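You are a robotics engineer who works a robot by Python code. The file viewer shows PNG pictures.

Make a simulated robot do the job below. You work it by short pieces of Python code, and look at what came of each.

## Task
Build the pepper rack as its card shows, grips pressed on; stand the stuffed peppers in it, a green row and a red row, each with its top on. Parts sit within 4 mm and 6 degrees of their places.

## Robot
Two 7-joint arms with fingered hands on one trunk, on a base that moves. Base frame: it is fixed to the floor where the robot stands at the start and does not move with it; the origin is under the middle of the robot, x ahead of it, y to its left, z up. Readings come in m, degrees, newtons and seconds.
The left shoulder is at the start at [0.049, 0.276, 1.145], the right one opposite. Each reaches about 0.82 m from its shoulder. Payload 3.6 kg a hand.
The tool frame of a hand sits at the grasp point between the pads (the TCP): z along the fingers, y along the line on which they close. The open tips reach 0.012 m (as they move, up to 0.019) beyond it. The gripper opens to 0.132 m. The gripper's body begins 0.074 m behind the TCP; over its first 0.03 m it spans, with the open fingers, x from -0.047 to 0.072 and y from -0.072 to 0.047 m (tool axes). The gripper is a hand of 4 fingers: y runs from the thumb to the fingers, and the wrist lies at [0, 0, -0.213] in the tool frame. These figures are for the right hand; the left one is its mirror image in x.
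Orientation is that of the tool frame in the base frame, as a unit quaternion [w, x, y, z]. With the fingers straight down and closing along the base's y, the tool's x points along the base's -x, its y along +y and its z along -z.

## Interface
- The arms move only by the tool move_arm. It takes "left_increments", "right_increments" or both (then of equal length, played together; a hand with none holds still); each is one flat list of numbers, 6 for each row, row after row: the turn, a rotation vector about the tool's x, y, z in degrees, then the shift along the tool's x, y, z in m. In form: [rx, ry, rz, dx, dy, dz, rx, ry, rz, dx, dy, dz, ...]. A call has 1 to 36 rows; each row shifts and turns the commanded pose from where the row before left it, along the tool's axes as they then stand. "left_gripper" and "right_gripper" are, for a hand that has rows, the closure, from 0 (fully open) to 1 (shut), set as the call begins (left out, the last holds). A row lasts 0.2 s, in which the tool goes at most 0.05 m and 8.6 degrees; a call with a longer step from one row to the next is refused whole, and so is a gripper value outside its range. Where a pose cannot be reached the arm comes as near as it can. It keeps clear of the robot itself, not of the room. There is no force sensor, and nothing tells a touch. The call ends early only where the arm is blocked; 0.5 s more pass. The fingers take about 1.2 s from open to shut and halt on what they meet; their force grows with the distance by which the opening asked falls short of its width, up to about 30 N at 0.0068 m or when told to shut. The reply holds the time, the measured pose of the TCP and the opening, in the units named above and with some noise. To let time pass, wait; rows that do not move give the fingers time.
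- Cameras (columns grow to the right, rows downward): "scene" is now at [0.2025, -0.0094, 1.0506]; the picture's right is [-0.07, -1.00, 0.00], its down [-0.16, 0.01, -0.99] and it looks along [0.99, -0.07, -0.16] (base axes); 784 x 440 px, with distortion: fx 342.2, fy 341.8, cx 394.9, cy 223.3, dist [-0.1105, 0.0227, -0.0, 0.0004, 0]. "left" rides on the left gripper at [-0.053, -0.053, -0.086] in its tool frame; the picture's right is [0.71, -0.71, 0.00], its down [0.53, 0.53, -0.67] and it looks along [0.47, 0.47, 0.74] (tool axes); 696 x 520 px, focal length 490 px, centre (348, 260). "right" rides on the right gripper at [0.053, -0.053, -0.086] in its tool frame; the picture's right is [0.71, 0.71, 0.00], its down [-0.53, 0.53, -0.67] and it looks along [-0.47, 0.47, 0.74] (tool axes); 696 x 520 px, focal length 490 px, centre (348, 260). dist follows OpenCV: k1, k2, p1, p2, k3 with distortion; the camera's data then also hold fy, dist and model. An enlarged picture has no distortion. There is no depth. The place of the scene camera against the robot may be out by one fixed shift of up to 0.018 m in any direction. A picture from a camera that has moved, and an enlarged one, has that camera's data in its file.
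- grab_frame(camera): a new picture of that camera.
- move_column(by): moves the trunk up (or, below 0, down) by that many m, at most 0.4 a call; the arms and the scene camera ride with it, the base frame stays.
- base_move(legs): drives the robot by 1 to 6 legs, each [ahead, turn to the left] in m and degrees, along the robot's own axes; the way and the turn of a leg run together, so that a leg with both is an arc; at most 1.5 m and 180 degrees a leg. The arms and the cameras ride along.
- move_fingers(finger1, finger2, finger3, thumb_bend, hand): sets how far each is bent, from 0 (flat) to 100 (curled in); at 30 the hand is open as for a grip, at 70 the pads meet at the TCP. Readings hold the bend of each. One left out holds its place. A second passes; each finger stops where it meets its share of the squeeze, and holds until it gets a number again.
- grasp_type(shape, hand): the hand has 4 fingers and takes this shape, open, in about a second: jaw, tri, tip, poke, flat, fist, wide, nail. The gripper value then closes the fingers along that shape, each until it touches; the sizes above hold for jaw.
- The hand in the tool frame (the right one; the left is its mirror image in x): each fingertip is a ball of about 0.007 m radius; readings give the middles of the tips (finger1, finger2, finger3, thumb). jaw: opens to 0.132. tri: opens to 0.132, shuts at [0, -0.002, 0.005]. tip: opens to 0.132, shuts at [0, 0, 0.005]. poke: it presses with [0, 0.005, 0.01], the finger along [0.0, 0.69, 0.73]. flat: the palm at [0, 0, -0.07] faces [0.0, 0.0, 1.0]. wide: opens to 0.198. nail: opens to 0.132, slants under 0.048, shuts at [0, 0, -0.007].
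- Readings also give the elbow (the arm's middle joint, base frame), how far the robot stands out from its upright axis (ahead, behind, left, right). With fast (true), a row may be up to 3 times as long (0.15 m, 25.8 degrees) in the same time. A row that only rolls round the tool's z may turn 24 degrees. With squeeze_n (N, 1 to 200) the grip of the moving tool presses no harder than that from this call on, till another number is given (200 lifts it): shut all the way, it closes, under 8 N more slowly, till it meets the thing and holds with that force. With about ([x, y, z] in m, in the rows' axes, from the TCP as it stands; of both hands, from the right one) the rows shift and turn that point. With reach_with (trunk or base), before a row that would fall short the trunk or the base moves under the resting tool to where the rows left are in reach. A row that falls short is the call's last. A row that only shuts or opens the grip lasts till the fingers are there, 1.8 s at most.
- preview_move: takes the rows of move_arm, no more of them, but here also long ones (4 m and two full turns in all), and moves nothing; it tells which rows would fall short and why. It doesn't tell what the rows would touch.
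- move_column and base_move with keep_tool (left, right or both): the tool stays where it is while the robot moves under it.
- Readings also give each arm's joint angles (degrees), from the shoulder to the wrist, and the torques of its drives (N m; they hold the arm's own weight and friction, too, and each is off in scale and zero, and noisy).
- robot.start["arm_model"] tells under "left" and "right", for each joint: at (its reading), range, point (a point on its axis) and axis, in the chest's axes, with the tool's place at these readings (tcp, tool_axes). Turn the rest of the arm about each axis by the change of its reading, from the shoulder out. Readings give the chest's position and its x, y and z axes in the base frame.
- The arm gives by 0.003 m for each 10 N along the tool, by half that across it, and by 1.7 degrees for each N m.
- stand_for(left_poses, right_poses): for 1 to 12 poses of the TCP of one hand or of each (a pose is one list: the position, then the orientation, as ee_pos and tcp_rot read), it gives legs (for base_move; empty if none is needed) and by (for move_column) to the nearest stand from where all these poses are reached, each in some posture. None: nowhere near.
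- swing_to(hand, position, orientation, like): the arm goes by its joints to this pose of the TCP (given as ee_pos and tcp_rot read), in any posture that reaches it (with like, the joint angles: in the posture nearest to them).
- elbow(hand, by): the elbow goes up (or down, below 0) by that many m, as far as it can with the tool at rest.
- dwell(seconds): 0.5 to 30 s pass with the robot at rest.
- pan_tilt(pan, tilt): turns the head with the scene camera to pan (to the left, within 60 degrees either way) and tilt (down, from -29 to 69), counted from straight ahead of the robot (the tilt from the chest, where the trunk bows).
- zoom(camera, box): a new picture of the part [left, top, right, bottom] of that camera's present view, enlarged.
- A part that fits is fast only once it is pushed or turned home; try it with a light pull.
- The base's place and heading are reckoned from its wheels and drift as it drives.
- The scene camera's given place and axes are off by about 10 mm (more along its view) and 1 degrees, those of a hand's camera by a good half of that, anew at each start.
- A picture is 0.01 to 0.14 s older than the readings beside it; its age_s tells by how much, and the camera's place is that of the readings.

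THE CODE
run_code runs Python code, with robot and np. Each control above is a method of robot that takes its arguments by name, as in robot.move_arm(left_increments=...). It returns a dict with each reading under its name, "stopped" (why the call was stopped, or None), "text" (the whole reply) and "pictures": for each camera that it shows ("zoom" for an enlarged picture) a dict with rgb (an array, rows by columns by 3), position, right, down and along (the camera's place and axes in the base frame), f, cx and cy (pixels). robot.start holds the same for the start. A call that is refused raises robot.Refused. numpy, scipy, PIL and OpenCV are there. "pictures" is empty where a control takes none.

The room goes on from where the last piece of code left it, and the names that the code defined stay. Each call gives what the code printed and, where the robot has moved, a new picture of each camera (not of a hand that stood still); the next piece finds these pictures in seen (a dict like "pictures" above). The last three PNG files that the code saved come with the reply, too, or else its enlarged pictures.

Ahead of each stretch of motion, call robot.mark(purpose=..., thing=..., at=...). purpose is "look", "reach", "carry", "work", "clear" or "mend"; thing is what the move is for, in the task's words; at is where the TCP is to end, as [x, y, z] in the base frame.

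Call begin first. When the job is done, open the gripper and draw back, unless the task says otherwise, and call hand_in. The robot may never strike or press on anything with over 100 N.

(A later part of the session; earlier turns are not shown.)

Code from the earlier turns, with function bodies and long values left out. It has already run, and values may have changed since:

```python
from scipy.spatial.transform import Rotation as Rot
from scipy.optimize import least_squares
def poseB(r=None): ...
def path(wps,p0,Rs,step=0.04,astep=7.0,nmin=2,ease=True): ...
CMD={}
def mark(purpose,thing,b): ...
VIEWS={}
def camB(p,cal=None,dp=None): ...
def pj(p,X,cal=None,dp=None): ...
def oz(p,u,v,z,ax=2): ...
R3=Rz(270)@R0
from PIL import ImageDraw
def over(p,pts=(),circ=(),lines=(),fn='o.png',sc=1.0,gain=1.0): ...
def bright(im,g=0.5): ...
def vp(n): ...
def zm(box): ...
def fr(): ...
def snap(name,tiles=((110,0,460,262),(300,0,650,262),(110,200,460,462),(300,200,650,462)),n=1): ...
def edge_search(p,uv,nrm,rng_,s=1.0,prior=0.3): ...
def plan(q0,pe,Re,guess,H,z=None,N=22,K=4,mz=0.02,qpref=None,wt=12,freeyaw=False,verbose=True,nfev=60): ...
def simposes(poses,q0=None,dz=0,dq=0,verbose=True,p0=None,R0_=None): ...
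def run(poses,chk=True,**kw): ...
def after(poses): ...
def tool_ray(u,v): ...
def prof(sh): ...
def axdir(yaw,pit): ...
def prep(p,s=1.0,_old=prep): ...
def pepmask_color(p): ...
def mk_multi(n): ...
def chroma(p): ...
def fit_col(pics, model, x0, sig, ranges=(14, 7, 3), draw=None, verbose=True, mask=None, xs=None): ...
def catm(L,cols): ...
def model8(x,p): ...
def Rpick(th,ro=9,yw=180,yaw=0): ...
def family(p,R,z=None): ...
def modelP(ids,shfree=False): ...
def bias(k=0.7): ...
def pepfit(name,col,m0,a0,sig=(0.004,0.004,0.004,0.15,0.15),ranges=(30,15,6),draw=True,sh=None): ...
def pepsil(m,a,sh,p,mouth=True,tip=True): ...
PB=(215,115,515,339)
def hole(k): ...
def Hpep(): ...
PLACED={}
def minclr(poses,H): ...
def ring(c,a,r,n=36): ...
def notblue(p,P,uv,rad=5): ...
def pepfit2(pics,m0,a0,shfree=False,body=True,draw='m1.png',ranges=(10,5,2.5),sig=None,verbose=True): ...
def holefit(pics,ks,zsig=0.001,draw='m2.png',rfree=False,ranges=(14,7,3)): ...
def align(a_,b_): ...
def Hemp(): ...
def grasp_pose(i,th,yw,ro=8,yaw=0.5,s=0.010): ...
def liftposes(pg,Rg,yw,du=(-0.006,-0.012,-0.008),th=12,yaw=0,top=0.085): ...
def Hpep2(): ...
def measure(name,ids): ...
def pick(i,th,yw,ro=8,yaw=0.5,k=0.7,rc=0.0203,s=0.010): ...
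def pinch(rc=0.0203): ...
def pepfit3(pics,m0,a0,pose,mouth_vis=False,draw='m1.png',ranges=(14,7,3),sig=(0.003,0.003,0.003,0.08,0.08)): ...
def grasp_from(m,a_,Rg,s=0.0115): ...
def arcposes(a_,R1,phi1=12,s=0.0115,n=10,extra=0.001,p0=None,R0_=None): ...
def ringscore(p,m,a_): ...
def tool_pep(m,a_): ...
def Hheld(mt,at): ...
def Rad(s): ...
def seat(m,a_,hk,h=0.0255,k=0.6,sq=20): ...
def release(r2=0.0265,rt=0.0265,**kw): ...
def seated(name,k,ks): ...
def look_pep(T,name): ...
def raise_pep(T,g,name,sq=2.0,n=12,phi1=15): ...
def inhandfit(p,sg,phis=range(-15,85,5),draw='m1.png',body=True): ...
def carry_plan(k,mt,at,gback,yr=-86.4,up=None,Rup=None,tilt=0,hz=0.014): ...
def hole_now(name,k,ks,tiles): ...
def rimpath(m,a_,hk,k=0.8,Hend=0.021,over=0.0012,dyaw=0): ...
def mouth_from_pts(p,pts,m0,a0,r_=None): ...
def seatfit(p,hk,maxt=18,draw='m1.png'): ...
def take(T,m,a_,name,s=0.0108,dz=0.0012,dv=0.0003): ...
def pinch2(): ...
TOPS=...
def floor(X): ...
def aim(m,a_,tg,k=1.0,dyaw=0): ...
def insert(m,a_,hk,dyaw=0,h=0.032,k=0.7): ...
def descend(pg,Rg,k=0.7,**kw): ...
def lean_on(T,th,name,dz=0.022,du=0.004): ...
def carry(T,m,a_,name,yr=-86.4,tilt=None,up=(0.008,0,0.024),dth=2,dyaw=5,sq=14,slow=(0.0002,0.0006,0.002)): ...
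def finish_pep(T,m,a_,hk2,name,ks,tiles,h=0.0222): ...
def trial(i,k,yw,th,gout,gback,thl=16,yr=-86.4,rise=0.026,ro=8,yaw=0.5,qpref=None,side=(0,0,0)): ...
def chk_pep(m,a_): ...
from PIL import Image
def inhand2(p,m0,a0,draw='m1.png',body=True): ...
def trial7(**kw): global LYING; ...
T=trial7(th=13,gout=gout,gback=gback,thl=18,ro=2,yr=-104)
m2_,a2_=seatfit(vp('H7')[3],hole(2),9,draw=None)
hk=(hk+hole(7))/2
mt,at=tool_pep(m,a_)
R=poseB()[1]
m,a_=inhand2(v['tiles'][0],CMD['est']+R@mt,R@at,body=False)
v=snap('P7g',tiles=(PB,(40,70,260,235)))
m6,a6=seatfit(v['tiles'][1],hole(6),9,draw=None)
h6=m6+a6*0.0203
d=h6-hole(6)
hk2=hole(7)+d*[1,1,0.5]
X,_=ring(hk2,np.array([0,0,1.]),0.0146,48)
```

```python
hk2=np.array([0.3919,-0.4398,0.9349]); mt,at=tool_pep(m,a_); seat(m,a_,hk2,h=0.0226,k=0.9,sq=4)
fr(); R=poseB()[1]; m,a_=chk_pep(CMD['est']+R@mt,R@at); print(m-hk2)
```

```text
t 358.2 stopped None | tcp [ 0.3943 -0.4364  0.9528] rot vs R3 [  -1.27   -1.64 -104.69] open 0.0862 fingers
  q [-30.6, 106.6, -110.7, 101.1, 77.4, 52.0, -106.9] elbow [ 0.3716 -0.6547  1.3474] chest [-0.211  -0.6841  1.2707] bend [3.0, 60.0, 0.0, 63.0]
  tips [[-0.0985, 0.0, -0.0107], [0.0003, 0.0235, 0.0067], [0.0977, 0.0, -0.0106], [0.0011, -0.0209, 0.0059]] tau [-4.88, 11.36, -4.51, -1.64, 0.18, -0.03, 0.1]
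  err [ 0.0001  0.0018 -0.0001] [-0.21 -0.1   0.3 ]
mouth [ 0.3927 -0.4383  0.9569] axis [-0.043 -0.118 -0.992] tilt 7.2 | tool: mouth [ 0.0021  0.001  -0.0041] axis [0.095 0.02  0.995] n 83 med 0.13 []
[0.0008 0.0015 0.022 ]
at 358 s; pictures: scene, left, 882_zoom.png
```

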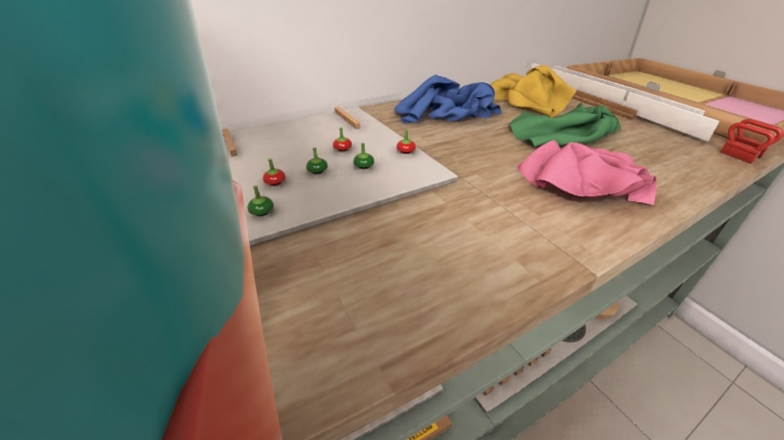

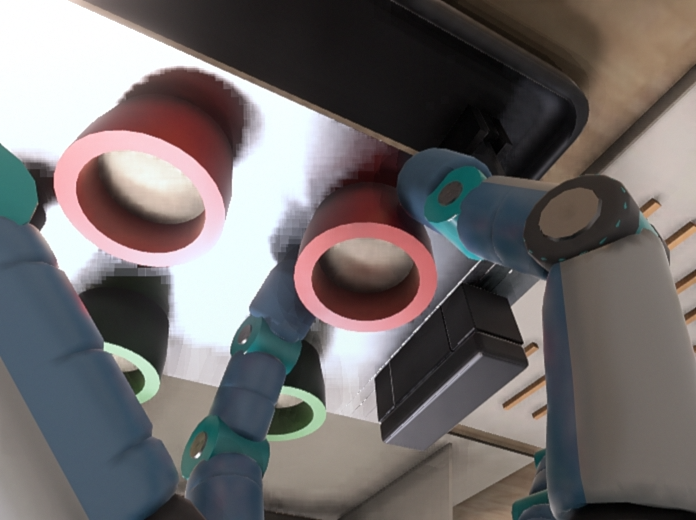

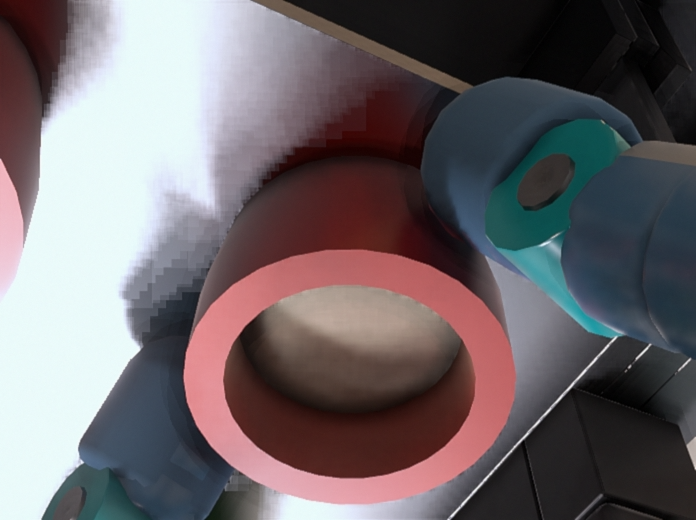

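```python
mt,at=tool_pep(m,a_)
run([(CMD['p']+np.r_[a_[:2]*0.0075,-0.0002],CMD['R']),(CMD['p']+np.r_[a_[:2]*0.0145,-0.0006],CMD['R'])])
fr(); R=poseB()[1]; m,a_=seatfit(zm(PB),hk2,9)
```

```text
t 358.9 stopped None | tcp [ 0.3923 -0.4377  0.953 ] rot vs R3 [  -1.27   -1.64 -104.53] open 0.0865 fingers
  q [-30.5, 106.8, -110.6, 101.6, 77.7, 51.7, -107.3] elbow [ 0.3746 -0.6553  1.3476] chest [-0.211  -0.6843  1.2707] bend [3.0, 60.0, 0.0, 63.0]
  tips [[-0.0985, 0.0, -0.0107], [0.0003, 0.0235, 0.0067], [0.0977, 0.0, -0.0106], [0.0011, -0.0209, 0.0059]] tau [-4.52, 11.23, -4.25, -1.02, 0.08, -0.16, -0.01]
  err [-0.0012  0.0022  0.0007] [-0.21 -0.09  0.46]
SEAT tilt 1.2 [-0.002  0.021 -1.   ] mouth-hole [-0.001  -0.0015  0.0219] score 2.88
at 359 s; pictures: scene, m1.png
```

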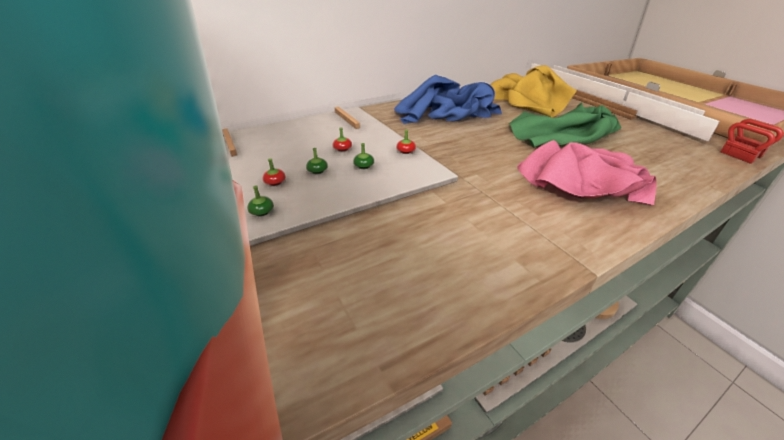

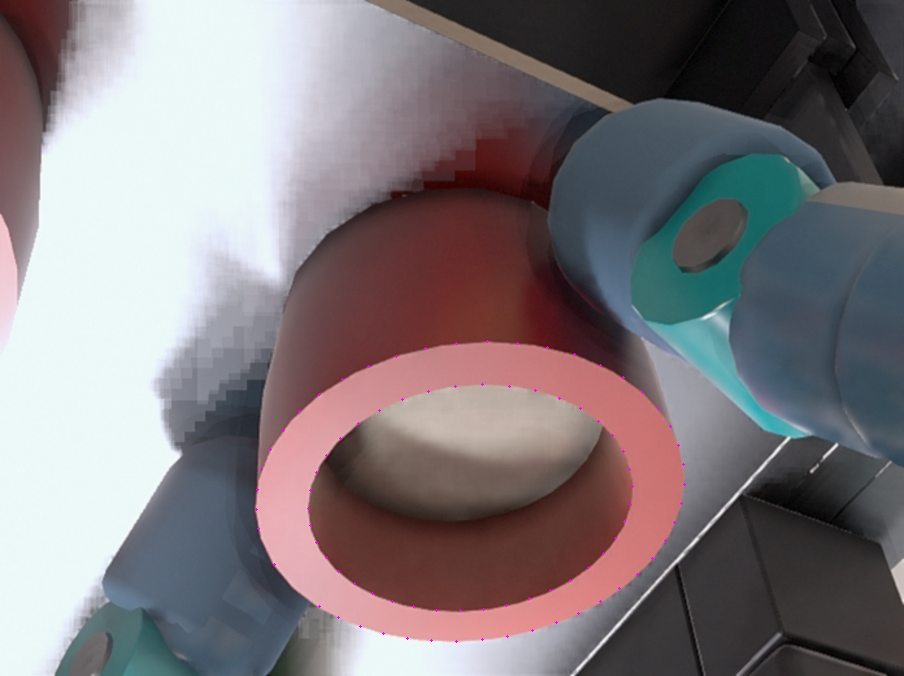

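```python
mark('clear','red pepper',CMD['p']+[0,0,0.026]); release(0.0270,0.0262); PLACED[7]=0.958
v=snap('P7h',tiles=(PB,(30,100,260,272))); m7,a7=seatfit(v['tiles'][0],hk2,9); m6,a6=seatfit(v['tiles'][1],hole(6),9,draw=None)
```

```text
t 360.1 stopped None | tcp [ 0.392  -0.4376  0.9531] rot vs R3 [  -1.27   -1.64 -104.69] open 0.0878 fingers
  q [-30.5, 106.8, -110.6, 101.7, 77.7, 51.7, -107.3] elbow [ 0.3746 -0.6553  1.3476] chest [-0.2111 -0.6843  1.2707] bend [3.0, 58.0, 0.0, 59.0]
  tips [[-0.0985, 0.0, -0.0107], [-0.0001, 0.0258, 0.0059], [0.0977, 0.0, -0.0106], [0.0002, -0.026, 0.0059]] tau [-4.24, 10.89, -4.21, -1.4, 0.09, -0.07, 0.06]
SEAT tilt 1.6 [ 0.01   0.026 -1.   ] mouth-hole [-0.001  -0.0016  0.0213] score 2.88
SEAT tilt 2.1 [-0.01  -0.035 -0.999] mouth-hole [-0.0003  0.0002  0.0205] score 2.61
at 360 s; pictures: scene, m1.png
```

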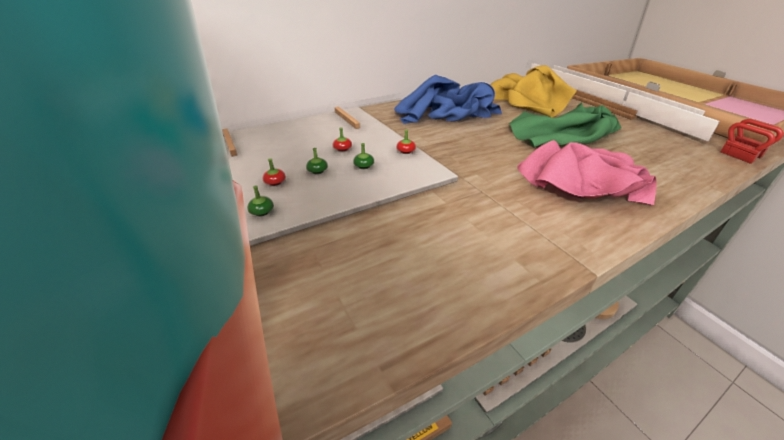

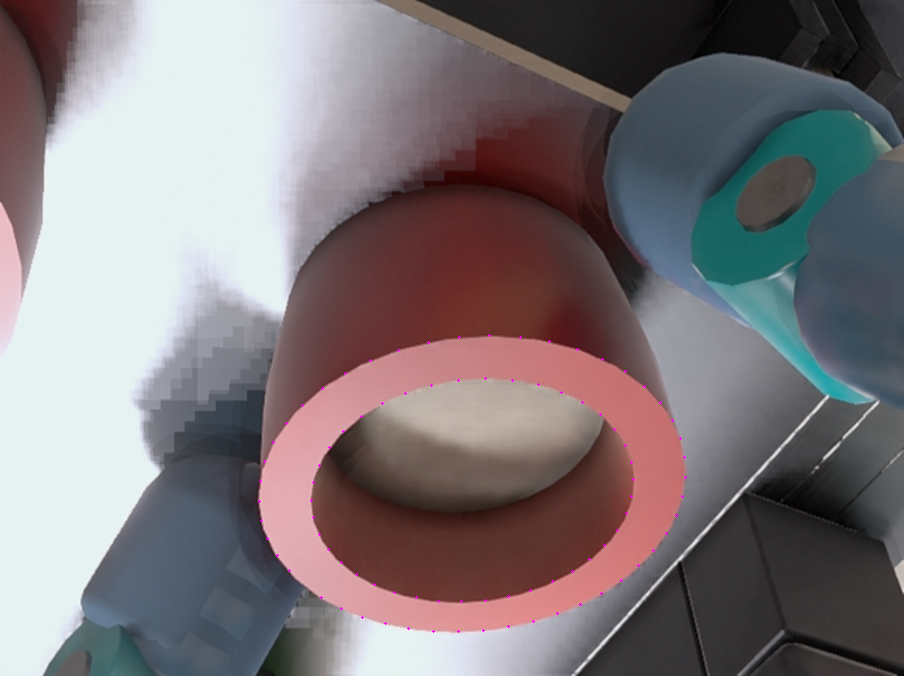

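```python
print(list(VIEWS.keys())); print(TOPS)
Image.fromarray(vp('gC1')[1]['rgb']).resize((1392,1040),Image.BICUBIC).save('m1.png')
Image.fromarray(vp('gC2')[1]['rgb']).resize((1392,1040),Image.BICUBIC).save('m2.png')
```

```text
['A', 'B', 'L', 'C', 'D', 'E', 'F', 'G', 'G2', 'H', 'I', 'J', 'K', 'M', 'N', 'O', 'P', 'Q', 'R', 'S', 'T', 'U', 'V', 'W', 'X', 'Y', 'Z', 'Z2', 'Z3', 'Z4', 'Z5', 'Z6', 'AA', 'AB', 'AC', 'AD', 'AE', 'AF', 'P0', 'P0b', 'P0c', 'P0d', 'P0e', 'P0f', 'P0g', 'Q0', 'Q0b', 'Q0c', 'Q0d', 'P4', 'P4b', 'P4c', 'P4d', 'P4e', 'P4f', 'P4g', 'P4h', 'P4i', 'P4j', 'P4k', 'Q4', 'Q4b', 'Q4c', 'Q4d', 'Q4e', 'Q4f', 'P1', 'P1c', 'P1d', 'P1e', 'P1f', 'Q1', 'Q1b', 'Q1c', 'Q1d', 'P5', 'P5c', 'Q5', 'Q5b', 'Q5c', 'Q5d', 'P2', 'P2c', 'P2d', 'Q2', 'Q2b', 'Q2c', 'Q2cr', 'P6', 'P6c', 'P6d', 'Q6', 'Q6b', 'Q6c', 'Q6d', 'P3', 'P3c', 'P3d', 'P3e', 'P3f', 'P3g', 'P3h', 'P3i', 'P3j', 'P3k', 'P3l', 'P3m', 'P3n', 'P3o', 'H3', 'P3p', 'H3b', 'H3c', 'H3cr', 'P7a', 'gC1', 'gC2', 'P7c', 'P7d', 'P7e', 'H7', 'P7f', 'P7g', 'P7h']
{'gD': (0.51, -0.7265), 'rD': (0.4617, -0.74), 'gC': (0.277, -0.823), 'rC': (0.343, -0.857), 'gB': (0.344, -0.922), 'rB': (0.395, -0.985), 'gA': (0.322, -0.99), 'rA': (0.335, -1.075)}
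at 360 s; pictures: m1.png, m2.png
```

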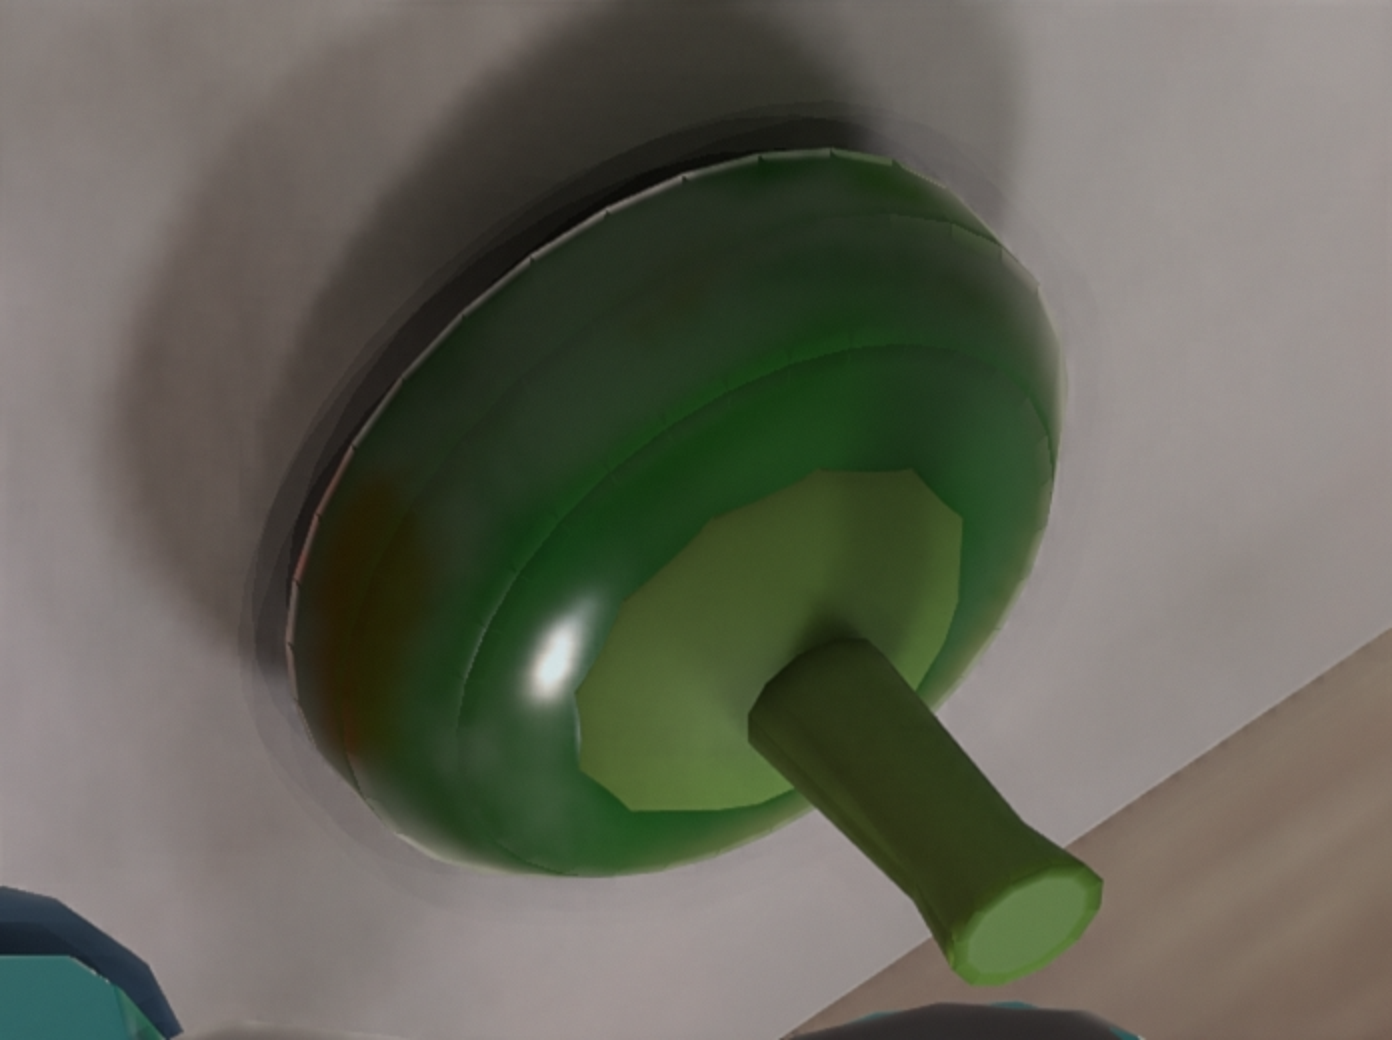

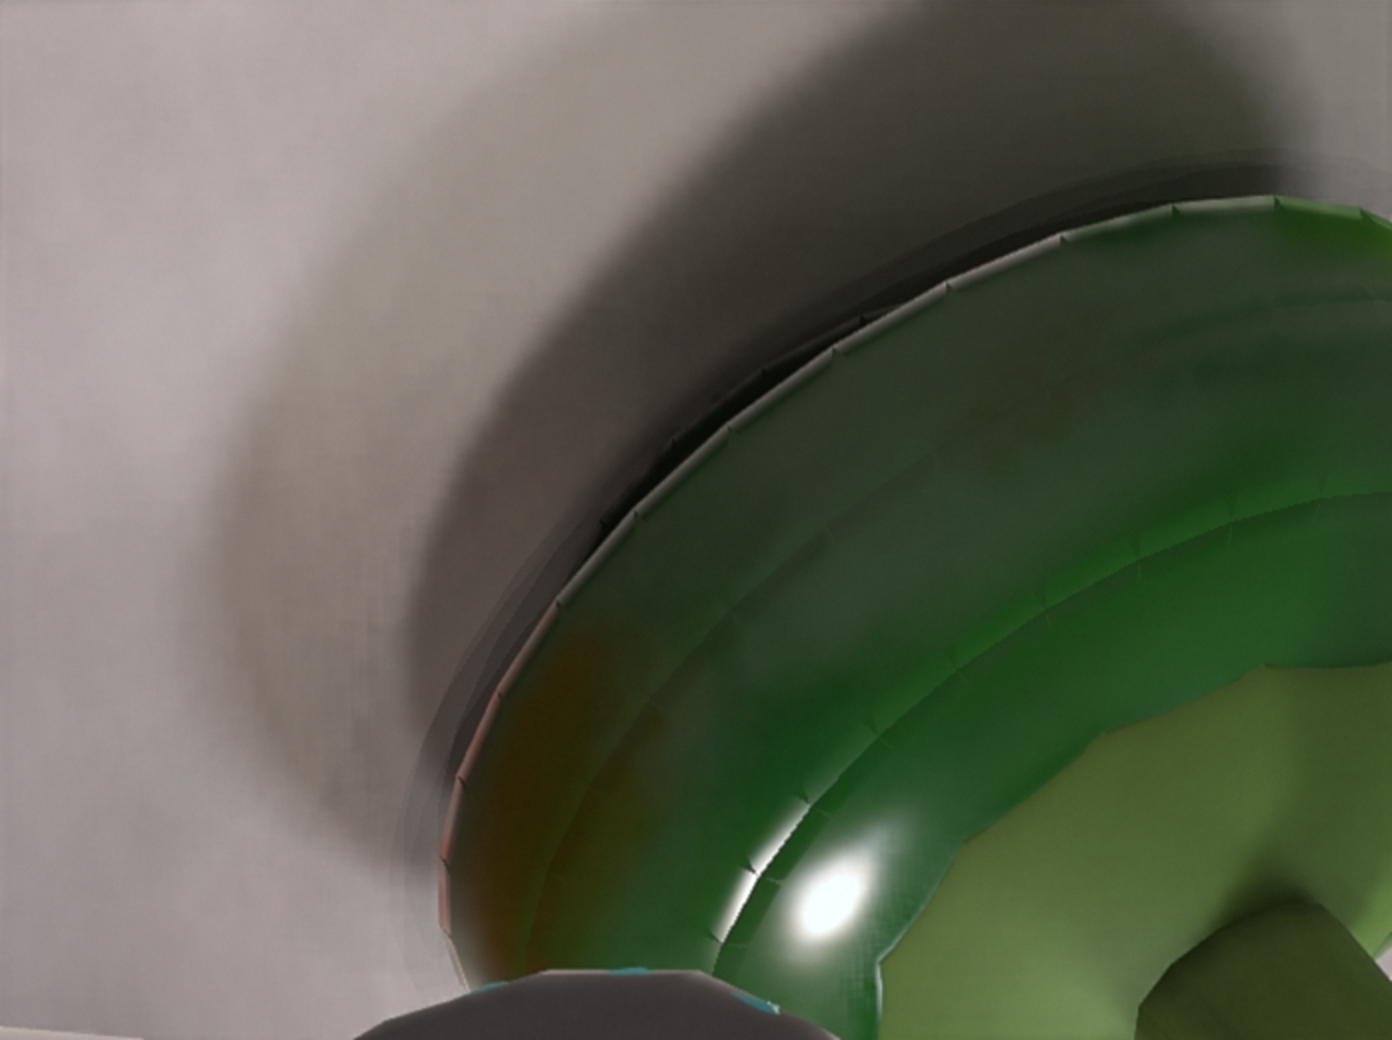

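```python
p1=vp('gC1')[1]; p2=vp('gC2')[1]
PT={'rim':[[(290,640),(297,580),(317,517),(352,447),(402,380),(463,315),(532,260),(608,211),(685,177),(761,156),(833,150),(895,160),(300,703)],[(443,858),(459,778),(498,693),(557,603),(637,514),(730,428),(835,351),(947,286),(1062,238),(1174,207),(1276,197),(1362,210)]],
'r2':[[(890,214),(950,220),(1000,246),(357,790)],[(830,532),(735,620),(653,702),(1280,293),(530,920)]],
'r3':[[(470,665),(514,572),(600,470),(725,385),(850,346),(940,348),(1020,385),(1052,450),(460,730)],[(716,938),(755,872),(808,802),(875,733),(955,667),(1046,600),(1138,555),(1232,520),(1323,497)]],
'cal':[[(577,692),(622,602),(710,522),(818,471),(913,470),(963,518),(958,595),(581,768),(632,811)],[(878,962),(957,846),(1100,735),(1266,665)]],
'sb':[[(750,712),(768,683),(815,648),(862,638),(751,740)],[(1140,1005),(1170,965),(1245,912),(1305,900)]],
'st':[[(950,960),(975,985),(1102,882),(1080,862),(1100,912),(1020,975),(1030,866),(970,918)],[]],
'plug':[[],[(603,523),(672,440),(764,370),(862,318)]]}
names=list(PT); init={'rim':(0.0169,0.874),'r2':(0.017,0.878),'r3':(0.014,0.884),'cal':(0.009,0.887),'sb':(0.0028,0.889),'st':(0.003,0.906),'plug':(0.012,0.868)}
def res(x):
    out=[]
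    for i,n in enumerate(names):
        r_,z=x[5+2*i:7+2*i]
        for j,p in enumerate((p1,p2)):
            for a,b in PT[n][j]:
                X=oz(p,(a+0.5)/2-0.5,(b+0.5)/2-0.5,z-(x[4] if j else 0))+(x[2:5] if j else 0); out.append((np.hypot(*(X[:2]-x[:2]))-r_)/0.00008)
    out+=list(x[2:5]/0.001)+[(x[5]-0.0169)/0.0003,(x[-1]-0.868)/0.0001]
    return np.array(out)
x0=np.r_[0.277,-0.823,0,0,0,np.ravel([init[n] for n in names])]
so=least_squares(res,x0,loss='soft_l1'); x=so.x; sd=np.sqrt(np.diag(np.linalg.pinv(so.jac.T@so.jac)))
print(x[:5],sd[:5]); 
for i,n in enumerate(names): print(n,x[5+2*i:7+2*i].round(4),sd[5+2*i:7+2*i].round(4))
print(np.abs(so.fun).mean())
for r_ in (0.0105,0.011,0.0115,0.012,0.0125):
    zs=[]
    for a,b in PT['plug'][1]:
        zz=np.linspace(0.86,0.88,201); d=[abs(np.hypot(*((oz(p2,(a+0.5)/2-0.5,(b+0.5)/2-0.5,z-x[4])+x[2:5])[:2]-x[:2]))-r_) for z in zz]; zs.append(zz[np.argmin(d)])
    print(r_,np.round(zs,4))
```

```text
[ 0.2785 -0.8272  0.0005  0.0003 -0.0006] [0.0006 0.0001 0.0003 0.0001 0.0003]
rim [0.0165 0.8754] [0.0001 0.0006]
r2 [0.0164 0.8807] [0.0001 0.0006]
r3 [0.013  0.8846] [0.0001 0.0006]
cal [0.0086 0.8862] [0.0001 0.0006]
sb [0.0029 0.8902] [0.0001 0.0005]
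st [0.003  0.9061] [0.     0.0005]
plug [0.0093 0.868 ] [0.0007 0.0001]
0.8660716854254366
0.0105 [0.8692 0.869  0.8691 0.8692]
0.011 [0.8697 0.8695 0.8696 0.8697]
0.0115 [0.8701 0.8699 0.87   0.8702]
0.012 [0.8706 0.8703 0.8705 0.8707]
0.0125 [0.8711 0.8708 0.8709 0.8711]
at 360 s; pictures: none, as the robot has not moved
```

```python
from scipy.spatial import ConvexHull
# profile: scale k applies to all
TP=dict(r=np.array([0.0165,0.0166,0.0164,0.0152,0.0130,0.0086]),h=np.array([0,0.0025,0.0053,0.0074,0.0092,0.0110]),cal=(0.0084,0.0109),sb=(0.0028,0.0148),st=(0.0030,0.0305),k=1.0)
def topmodel_idx(p,c,a,tp=None,stem=True,cal=True):
    # returns a list of (r,h,angle) of outline points as seen from p; a = up axis
    tp=tp or TP; k=tp['k']; e1=np.cross(a,[0.3,1,0.1]); e1/=np.linalg.norm(e1); e2=np.cross(a,e1); t=np.linspace(0,2*np.pi,96,endpoint=False)
    L=np.array([(r_,h,x) for r_,h in zip(tp['r'],tp['h']) for x in t]); f=lambda L:c+k*(L[:,1:2]*a+L[:,0:1]*(np.cos(L[:,2:3])*e1+np.sin(L[:,2:3])*e2))
    B=L[ConvexHull(pj(p,f(L))).vertices]
    S=np.array([(r_,h,x) for r_,h in (tp['sb'],tp['st']) for x in t]); hs=ConvexHull(pj(p,f(S))); mg=2.5*p['f']/1000
    out=lambda L:((pj(p,f(L))@hs.equations[:,:2].T+hs.equations[:,2]).max(1)>mg*3)
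    B=B[out(B)]; parts=[B]
    if cal:
        C=np.array([(*tp['cal'],x) for x in t[::3]]); cam=camB(p)[0]; w=cam-c; w-=a*(w@a); w/=np.linalg.norm(w)
        C=C[out(C)&((np.cos(C[:,2:3])*e1+np.sin(C[:,2:3])*e2)@w>-0.3)]; parts.append(C)
    if stem: parts.append(np.array([(*tp['st'],x) for x in t[::4]]))
    return np.vstack(parts),e1,e2
def toppts(L,c,a,e1,k):
    e1=e1-a*(e1@a); e1/=np.linalg.norm(e1); e2=np.cross(a,e1); e=np.cos(L[:,2:3])*e1+np.sin(L[:,2:3])*e2
    X=c+k*(L[:,1:2]*a+L[:,0:1]*e); return X,X+0.001*np.cross(a,e)
def topfit(pics,c0,a0=(0,0,1.),sig=(0.004,0.004,0.001,0.005,0.005,1e-4),ranges=(16,8,4,2.5),draw='m1.png',stem=True,cal=True,mask=None,verbose=True,di=0):
    a0=np.array(a0,float); a0/=np.linalg.norm(a0); g1=np.cross(a0,[0.3,1,0.1]); g1/=np.linalg.norm(g1); g2=np.cross(a0,g1)
    ax=lambda x:(a0+x[3]*g1+x[4]*g2)/np.linalg.norm(a0+x[3]*g1+x[4]*g2)
    x0=np.r_[c0,0,0,TP['k']]; x=x0.copy(); sig=np.array(sig,float); mask=mask or notblue
    for rg in ranges:
        data=[]
        for p in pics:
            L,e1,e2=topmodel_idx(p,x[:3],ax(x),stem=stem,cal=cal); P,Pt=toppts(L,x[:3],ax(x),e1,x[5]); uv=pj(p,P); tg=pj(p,Pt)-uv; tg/=np.linalg.norm(tg,axis=1)[:,None]+1e-12; nr=np.stack([-tg[:,1],tg[:,0]],1)
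            h,w=p['rgb'].shape[:2]; r_=max(1.5,rg*p['f']/1000); ok=(uv[:,0]>r_)&(uv[:,0]<w-r_)&(uv[:,1]>r_)&(uv[:,1]<h-r_); ok&=mask(p,P,uv); idx=np.where(ok)[0]
            if len(idx)==0: continue
            t,st=edge_search(p,uv[idx],nr[idx],r_,1.0); g=(st>0.012)&(np.abs(t)<r_-0.3); data.append((p,L[idx[g]],e1,uv[idx[g]]+t[g,None]*nr[idx[g]],nr[idx[g]]))
        res=lambda y:np.concatenate([((pj(p,toppts(L,y[:3],ax(y),e1,y[5])[0])-mm)*nr).sum(1)*1000/p['f'] for p,L,e1,mm,nr in data]+[(y-x0)/sig])
        so=least_squares(res,x,loss='cauchy',f_scale=max(0.8,rg/5),x_scale=sig); x=so.x
    e=so.fun[:-6]; a=ax(x); inl=int((np.abs(e)<1.3).sum())
    if verbose: print('top',x[:3],'axis',a.round(3),'tilt',np.degrees(np.arccos(a[2])).round(1),'k',x[5].round(4),'n',len(e),'inl',inl,'med',np.median(np.abs(e)).round(2) if len(e) else None)
    if draw:
        p=pics[di]; sc=1.3; im=Image.fromarray(bright(p['rgb'],0.75)).resize((int(696*sc),int(520*sc)),Image.BICUBIC); d=ImageDraw.Draw(im)
        L,e1,e2=topmodel_idx(p,x[:3],a,stem=stem,cal=cal); P=toppts(L,x[:3],a,e1,x[5])[0]; uv=pj(p,P); uv=uv[mask(p,P,uv)]
        for a_1,b_1 in (uv+0.5)*sc-0.5: d.ellipse([a_1-1,b_1-1,a_1+1,b_1+1],fill=(255,0,255))
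        im.save(draw)
    return x[:3],a,inl,x
topfit([p1],[0.2785,-0.8272,0.8754],sig=(0.003,0.003,0.003,0.03,0.03,1e-4))
for n in ['gC1','gC2','P7a','P3c','P3d','P3e']:
    print(n,end=' '); topfit([vp(n)[0]],[0.2785,-0.8272,0.8754],sig=(0.003,0.003,0.003,0.005,0.005,1e-4),ranges=(24,12,6,3),draw=None)
for n in ['P3','P3f','P3g','P3h','P3i','P3l','P3m']:
    print(n,end=' '); topfit([vp(n)[0]],[0.4617,-0.740,0.8754],sig=(0.003,0.003,0.003,0.005,0.005,1e-4),ranges=(24,12,6,3),draw='m2.png' if n=='P3h' else None)
```

```text
top [ 0.2784 -0.8272  0.8748] axis [-0.02  -0.003  1.   ] tilt 1.1 k 1.0 n 114 inl 71 med 0.98
gC1 top [ 0.2756 -0.8275  0.8721] axis [-0.019 -0.004  1.   ] tilt 1.1 k 1.0 n 122 inl 101 med 0.48
gC2 top [ 0.2789 -0.8277  0.8764] axis [-0. -0.  1.] tilt 0.0 k 1.0 n 65 inl 48 med 0.71
P7a top [ 0.2757 -0.8275  0.8722] axis [-0.022 -0.004  1.   ] tilt 1.3 k 1.0 n 120 inl 105 med 0.46
P3c top [ 0.2703 -0.8272  0.8711] axis [ 0.06  -0.001  0.998] tilt 3.5 k 1.0 n 127 inl 100 med 0.63
P3d top [ 0.2703 -0.8265  0.871 ] axis [0.056 0.002 0.998] tilt 3.2 k 1.0 n 128 inl 104 med 0.51
P3e top [ 0.27   -0.8277  0.8704] axis [ 0.053 -0.005  0.999] tilt 3.0 k 1.0 n 128 inl 114 med 0.53
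P3 top [ 0.4616 -0.7422  0.8727] axis [-0.022  0.043  0.999] tilt 2.8 k 1.0 n 130 inl 116 med 0.47
P3f top [ 0.463  -0.741   0.8728] axis [0.002 0.044 0.999] tilt 2.5 k 1.0 n 92 inl 78 med 0.5
P3g top [ 0.4627 -0.7411  0.8729] axis [0.    0.042 0.999] tilt 2.4 k 1.0 n 83 inl 73 med 0.5
P3h top [ 0.4623 -0.7414  0.8734] axis [-0.005  0.042  0.999] tilt 2.4 k 1.0 n 130 inl 120 med 0.48
P3i top [ 0.462  -0.7412  0.8736] axis [-0.001  0.045  0.999] tilt 2.6 k 1.0 n 99 inl 88 med 0.5
P3l top [ 0.463  -0.7412  0.8731] axis [-0.015  0.045  0.999] tilt 2.7 k 1.0 n 122 inl 110 med 0.48
P3m top [ 0.463  -0.7414  0.8734] axis [-0.016  0.038  0.999] tilt 2.4 k 1.0 n 96 inl 93 med 0.49
at 360 s; pictures: m1.png, m2.png
```

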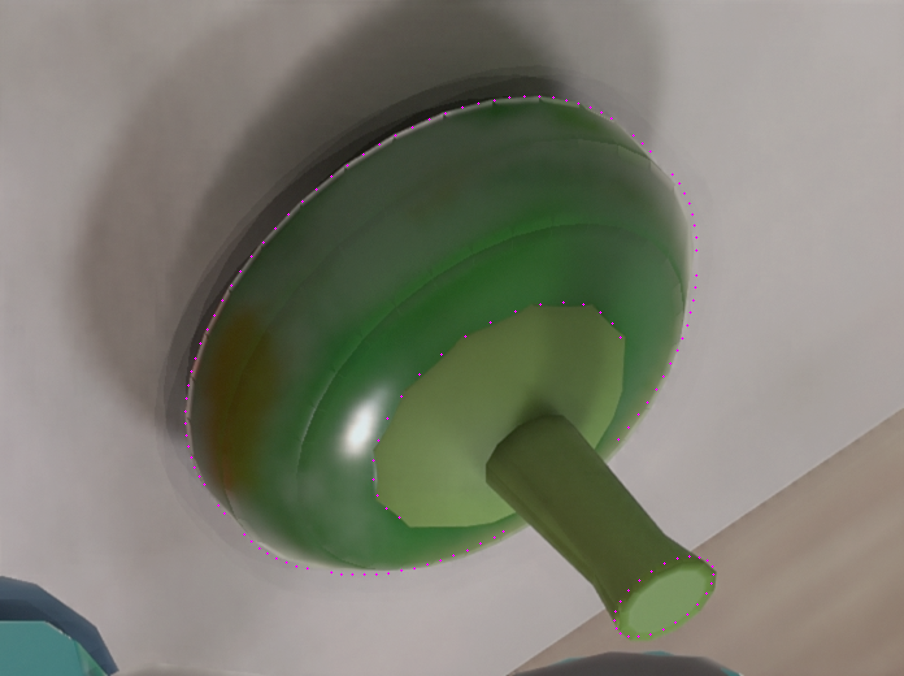

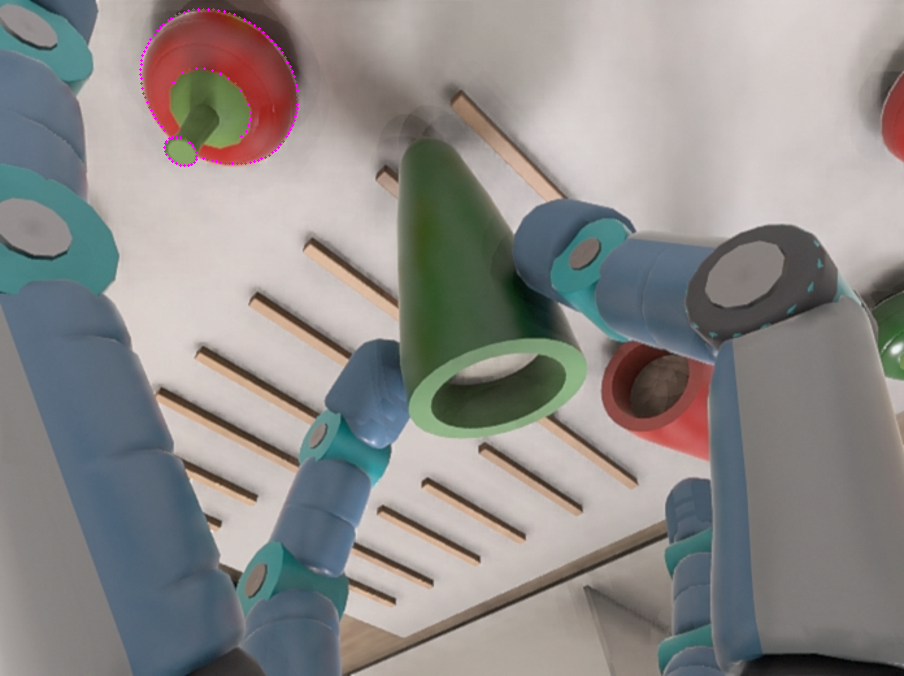

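```python
views=[('g',p1),('g',p2)]+[('g',vp(n)[0]) for n in ['P3c','P3d','P3e']]+[('r',vp(n)[0]) for n in ['P3','P3f','P3h','P3l']]
cen={'g':np.array([0.277,-0.8275]),'r':np.array([0.4625,-0.741])}
# params: z0, r0..r4, h2..h4, cal r,h, st r,h, centres(4), stem offsets(4), per-view shifts
X0=np.r_[0.874, TP['r'][:5],TP['h'][2:5],TP['cal'],TP['st'],cen['g'],cen['r'],np.zeros(4),np.zeros(3*len(views))]
SG=np.r_[0.003,[0.0006]*5,[0.0008]*3,0.0005,0.001,0.0004,0.002,[0.005]*4,[0.002]*4,[0.0007]*(3*len(views))]
def unpack(y):
    tp=dict(r=np.r_[y[1:6],y[9]],h=np.r_[0,0.0025,y[6:9],y[10]],cal=tuple(y[9:11]),sb=(0.0028,0.0148),st=tuple(y[11:13]),k=1.0); return tp
def vpose(y,i):
    c=views[i][0]; j=0 if c=='g' else 1; return np.r_[y[13+2*j:15+2*j],y[0]]+y[21+3*i:24+3*i], np.r_[y[17+2*j:19+2*j],0]
def labels(L,tp):
    rings=np.array(list(zip(tp['r'],tp['h']))+[tp['st']]); return np.argmin(np.abs(L[:,None,:2]-rings[None]).sum(2),1)
def ptsY(y,i,lab,ang,e1):
    tp=unpack(y); rings=np.array(list(zip(tp['r'],tp['h']))+[tp['st']]); c,so_=vpose(y,i); L=np.c_[rings[lab],ang]; P,Pt=toppts(L,c,np.array([0,0,1.]),e1,1.0); o=(lab==6)[:,None]*so_; return P+o,Pt+o
y=X0.copy()
for rg in (24,12,8,5,3,3):
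    data=[]
    for i,(cname,p) in enumerate(views):
        tp=unpack(y); c,so_=vpose(y,i); L,e1,e2=topmodel_idx(p,c,np.array([0,0,1.]),tp); lab=labels(L,tp); P,Pt=ptsY(y,i,lab,L[:,2],e1)
        uv=pj(p,P); tg=pj(p,Pt)-uv; tg/=np.linalg.norm(tg,axis=1)[:,None]; nr=np.stack([-tg[:,1],tg[:,0]],1); h,w=p['rgb'].shape[:2]; r_=max(1.5,rg*p['f']/1000)
        ok=(uv[:,0]>r_)&(uv[:,0]<w-r_)&(uv[:,1]>r_)&(uv[:,1]<h-r_)&notblue(p,P,uv); idx=np.where(ok)[0]; t,st=edge_search(p,uv[idx],nr[idx],r_,1.0); g=(st>0.012)&(np.abs(t)<r_-0.3); idx2=idx[g]
        data.append((i,p,lab[idx2],L[idx2,2],e1,uv[idx2]+t[g,None]*nr[idx2],nr[idx2]))
    res=lambda yy:np.concatenate([((pj(p,ptsY(yy,i,lab,ang,e1)[0])-mm)*nr).sum(1)*1000/p['f'] for i,p,lab,ang,e1,mm,nr in data]+[(yy-X0)/SG*2])
    so=least_squares(res,y,loss='cauchy',f_scale=max(0.8,rg/5),x_scale=SG,max_nfev=15); y=so.x
e=so.fun[:-len(y)]; print(np.median(np.abs(e)),len(e)); print(y[0],unpack(y)); print(y[13:21].round(4)); print(y[21:].reshape(-1,3).round(4))
for i,fn in ((0,'m1.png'),(7,'m2.png')):
    p=views[i][1]; tp=unpack(y); c,so_=vpose(y,i); L,e1,e2=topmodel_idx(p,c,np.array([0,0,1.]),tp); P,_=ptsY(y,i,labels(L,tp),L[:,2],e1)
    sc=1.5; im=Image.fromarray(bright(p['rgb'],0.75)).resize((int(696*sc),int(520*sc)),Image.BICUBIC); d=ImageDraw.Draw(im)
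    for a_1,b_1 in (pj(p,P)+0.5)*sc-0.5: d.ellipse([a_1-1,b_1-1,a_1+1,b_1+1],fill=(255,0,255))
    im.save(fn)
```

```text
0.4661519849336646 1074
0.8743390799884164 {'r': array([0.0164, 0.0162, 0.0159, 0.015 , 0.0132, 0.0083]), 'h': array([0.    , 0.0025, 0.0051, 0.0069, 0.0096, 0.0115]), 'cal': (np.float64(0.008311273146640649), np.float64(0.011486275425537047)), 'sb': (0.0028, 0.0148), 'st': (np.float64(0.0028357896479433843), np.float64(0.0318647462008423)), 'k': 1.0}
[ 0.2764 -0.8273  0.4627 -0.742   0.0003  0.     -0.     -0.0001]
[[ 0.0016  0.     -0.    ]
 [ 0.0001 -0.0005 -0.    ]
 [-0.      0.0003  0.0001]
 [-0.      0.0011 -0.0002]
 [-0.0001 -0.0001 -0.0008]
 [-0.0009 -0.0005 -0.0005]
 [ 0.0001  0.0004  0.0002]
 [-0.0005 -0.0001  0.0008]
 [ 0.0003  0.      0.0009]]
at 360 s; pictures: m1.png, m2.png
```

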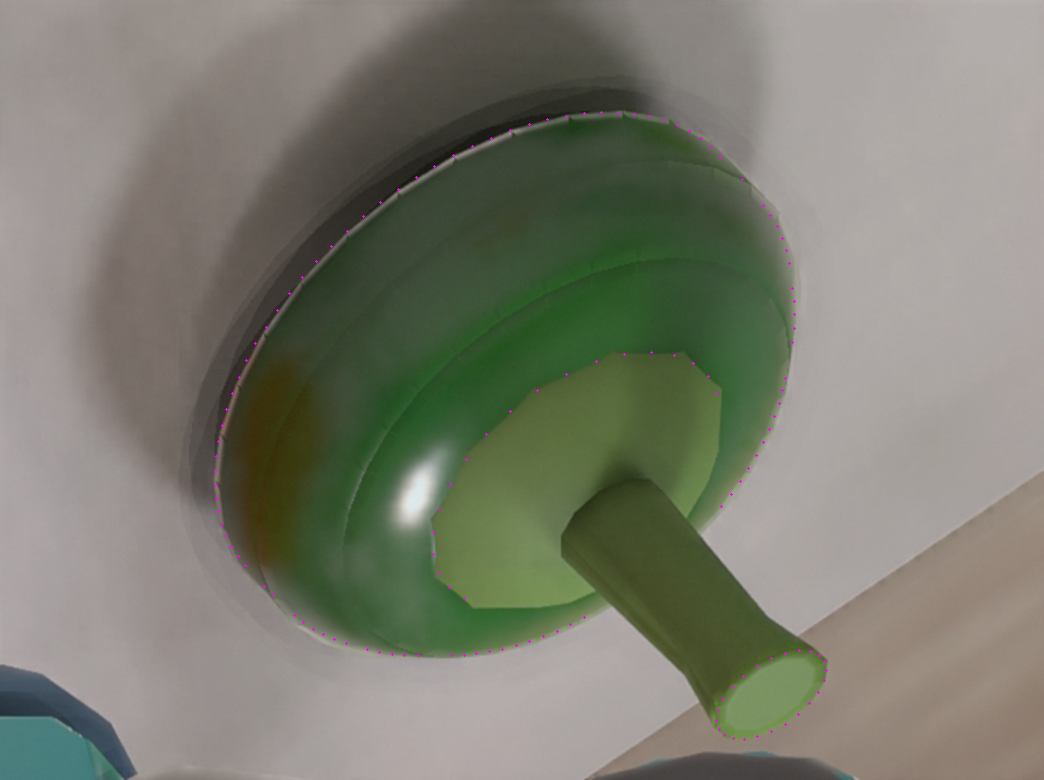

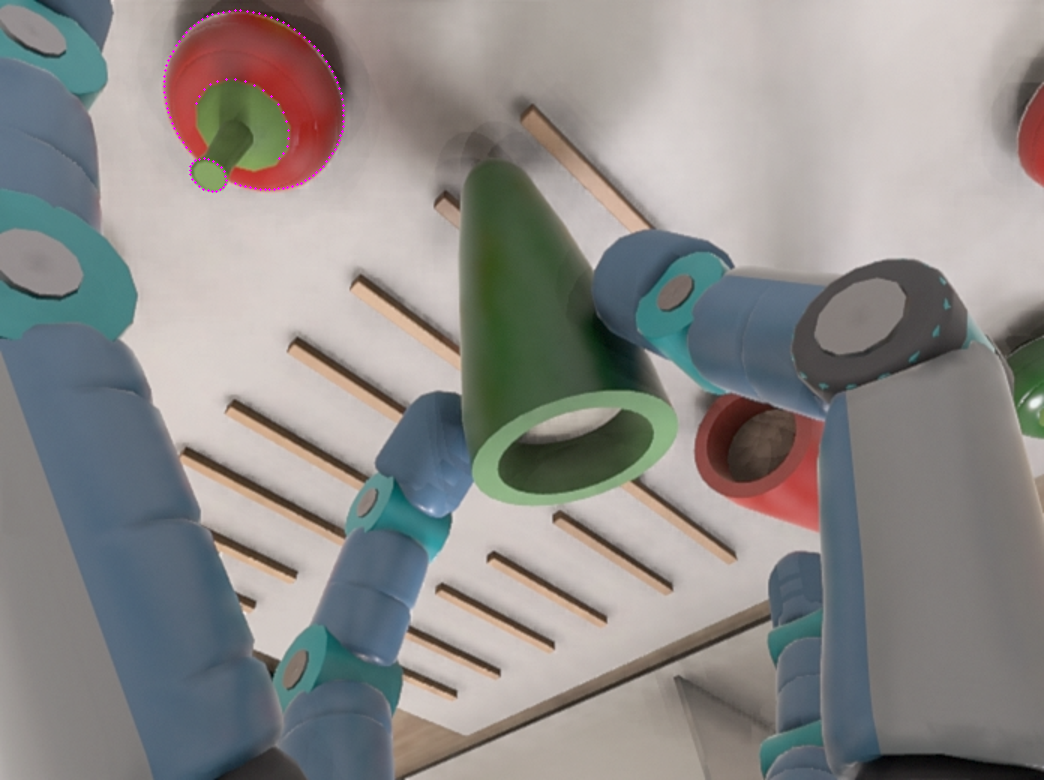

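```python
TP.update(unpack(y)); TP['k']=1.0; ZT=0.8743; HP=0.0235
TOPS['gC']=(0.2764,-0.8273); TOPS['rD']=(0.4627,-0.742)
def Hjaw(w=0.045):
    r_=w/2+0.009; return np.array([(r_,0,0.014),(-r_,0,0.014),(0,r_,0.014),(0,-r_,0.014),(0,0,0.012),(0.06,0,-0.012),(-0.06,0,-0.012),(0,0.06,-0.012),(0,-0.06,-0.012),(-0.083,-0.083,-0.085)],float)
def Htop(): return np.array([(0,0,0.0355),(0.017,0,0.03),(-0.017,0,0.03),(0,0.017,0.03),(0,-0.017,0.03),(-0.083,-0.083,-0.085)],float)
def yawof(R): return np.degrees(Rot.from_matrix(R@R3.T).as_euler('zyx')[0])
def upright(R):
    A=align(R[:,2],np.array([0,0,-1.])); return A@R
def plan_to(q0,pe,guess,H,mz=0.018,qpref=None,verbose=True,Re=None,**kw):
    if Re is None:
        I=plan(q0,pe,R3,guess,H,mz=mz,freeyaw=True,qpref=qpref,verbose=verbose,**kw); return I,upright(I['R'][-1])
    return plan(q0,pe,Re,guess,H,mz=mz,qpref=qpref,verbose=verbose,**kw),Re
import time
q0=after([(CMD['p']+[0,0,0.03],CMD['R'])]); print(q0.round(0))
for n in TOPS:
    t0=time.time(); pe=np.r_[TOPS[n],ZT+HP+0.005+0.032]
    gs=[[-28,122,-90,112,50,35,q0[6]],[-35,122,-50,105,10,20,q0[6]]] if TOPS[n][1]>-0.84 else [[-30,125,-70,105,30,35,q0[6]],[-10,110,-25,105,-40,25,q0[6]+30]]
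    print(n,end=' '); I,Re=plan_to(q0,pe,gs,Hjaw()); 
    ps=path([(pe-[0,0,0.032],Re)],pe,Re,0.01,4,ease=False); d=simposes(ps,q0=I['Q'][-1],p0=pe,R0_=Re); print('   yaw',yawof(Re).round(0),round(time.time()-t0,1))
```

```text
Traceback (most recent call last):
  File "code79", line 3, in after
    def after(poses): return simposes(poses,verbose=False)['q']
                             ~~~~~~~~^^^^^^^^^^^^^^^^^^^^^
  File "code76", line 58, in simposes
    q,e,P=ikf(CMD['p'] if p0 is None else p0,CMD['R'] if R0_ is None else R0_,q+dq,Zc+dz)
          ~~~^^^^^^^^^^^^^^^^^^^^^^^^^^^^^^^^^^^^^^^^^^^^^^^^^^^^^^^^^^^^^^^^^^^^^^^^^^^^
  File "code17", line 20, in ikf
    a,B,P,J=fkf(q,z); e=np.r_[p-a,0.3*rlog(R@B.T)]
            ~~~^^^^^
  File "code17", line 8, in fkf
    P[i]=R@PT[i]+t; Aa[i]=R@AX[i]
           ~~^^^
KeyError: 0
at 360 s; pictures: none, as the robot has not moved
```

```python
import types,dis
used={}
def gl(code):
    s={i.argval for i in dis.get_instructions(code) if i.opname=='LOAD_GLOBAL'}
    for c_ in code.co_consts:
        if isinstance(c_,types.CodeType): s|=gl(c_)
    return s
for n,f in list(globals().items()):
    if isinstance(f,types.FunctionType) and f.__code__.co_filename.startswith('code'):
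        for g_ in gl(f.__code__):
            if g_ in globals() and not callable(globals()[g_]) and not isinstance(globals()[g_],types.ModuleType): used.setdefault(g_,[]).append(n)
print({k:v[:6] for k,v in used.items()})
print(robot.start['arm_model']['left'])
```

```text
{'O': ['toB', 'frB'], 'RB': ['toB', 'frB', 'onu', 'poseB', 'chestB', 'camB'], 'AM': ['fk'], 'ST': ['upd', 'poseB', 'show', 'chestB', 'tipsB', 'qnow'], 'R3': ['show', 'Rpick', 'trial', 'carry_plan', 'yawof', 'plan_to'], 'robot': ['go', 'mark', 'swing', 'zm', 'grip', 'goposes'], 'CMD': ['go', 'snap', 'swing', 'sim', 'go2', 'goposes'], 'hi': ['ik', 'ikf', 'sols', 'report', 'track', 'evalroute'], 'lo': ['ik', 'ikf', 'sols', 'report', 'track', 'evalroute'], 'AT': ['fkf', 'fk_batch'], 'Ks': ['fkf', 'fk_batch'], 'CH': ['fkf', 'fk_batch'], 'TA0': ['fkf', 'fk_batch'], 'AX': ['fkf', 'fk_batch'], 'TCP0': ['fkf', 'fk_batch'], 'K2': ['fkf', 'fk_batch'], 'PT': ['fkf', 'fk_batch'], 'CA': ['dcard'], 'rng': ['sols'], 'VIEWS': ['snap', 'ob', 'besttile', 'vp'], 'CAL': ['camB', 'BA'], 'OBS': ['ob', 'fix', 'BA'], 'DP': ['BA'], 'PTS': ['BA', 'predict'], 'X0': ['res'], 'SG': ['res'], 'data': ['res'], 'Zc': ['jcheck', 'jcheck2', 'plan', 'toposes', 'simposes', 'robust'], 'qe': ['cost'], 'qn': ['cost'], 'ZOFF': ['zprior'], 'ZT': ['zprior'], 'OFF': ['fixcam', 'pepfit3', 'inhandfit', 'inhand2'], 'HOLES': ['tpmodel', 'floor', 'hole', 'holefit', 'seated', 'hole_now'], 'TOPS': ['floor'], 'LYING': ['floor'], 'PLATE': ['floor', 'hole', 'holefit', 'seated'], 'PLACED': ['floor', 'finish_pep'], 'PEP': ['floor', 'grasp_pose', 'trial', 'measure', 'look_pep'], 'a': ['boxlines', 'boxedges'], 'hh': ['boxlines', 'boxedges'], 'ss': ['boxlines', 'boxedges'], 'b': ['boxlines', 'boxedges'], 'pT': ['tool_ray'], 'RTn': ['tool_ray'], 'SK': ['prof',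 'Rad'], 'SH': ['modelP', 'pepfit', 'pepfit2', 'pepfit3', 'arcposes', 'ringscore'], 'PCOL': ['modelP', 'look_pep', 'raise_pep', 'finish_pep'], 'RI': ['pepfit2', 'pepfit3', 'ringscore'], 'PB': ['seated', 'chk_pep'], 'TP': ['topmodel_idx', 'topfit'], 'views': ['vpose']}
{'at': [100.1, 50.18, -59.44, 86.17, -74.71, 110.25, -27.98], 'range': [[-66.0, 170.0], [-23.0, 147.0], [-147.0, 147.0], [2.0, 144.0], [-164.0, 164.0], [-115.0, 115.0], [-172.0, 172.0]], 'point': [[0.0187, 0.2146, 0.0015], [0.0385, 0.2756, 0.0241], [0.1158, 0.3203, 0.0524], [0.3069, 0.3992, 0.1284], [0.3695, 0.3384, 0.17], [0.453, 0.1762, 0.2412], [0.4551, 0.1762, 0.1862]], 'axis': [[0.0003, -0.9553, -0.2955], [-0.1764, -0.2909, 0.9403], [-0.8254, -0.4768, -0.3024], [0.4246, -0.1712, -0.8891], [-0.4265, 0.8284, -0.3632], [0.8824, 0.4693, 0.0344], [-0.039, 0.0001, 0.9992]], 'slides': [False, False, False, False, False, False, False], 'tcp': [0.4613, 0.1762, 0.0284], 'tool_axes': [[-0.9992, -0.0002, -0.039], [-0.0002, 1.0, -0.0001], [0.039, -0.0001, -0.9992]]}
at 360 s; pictures: none, as the robot has not moved
```

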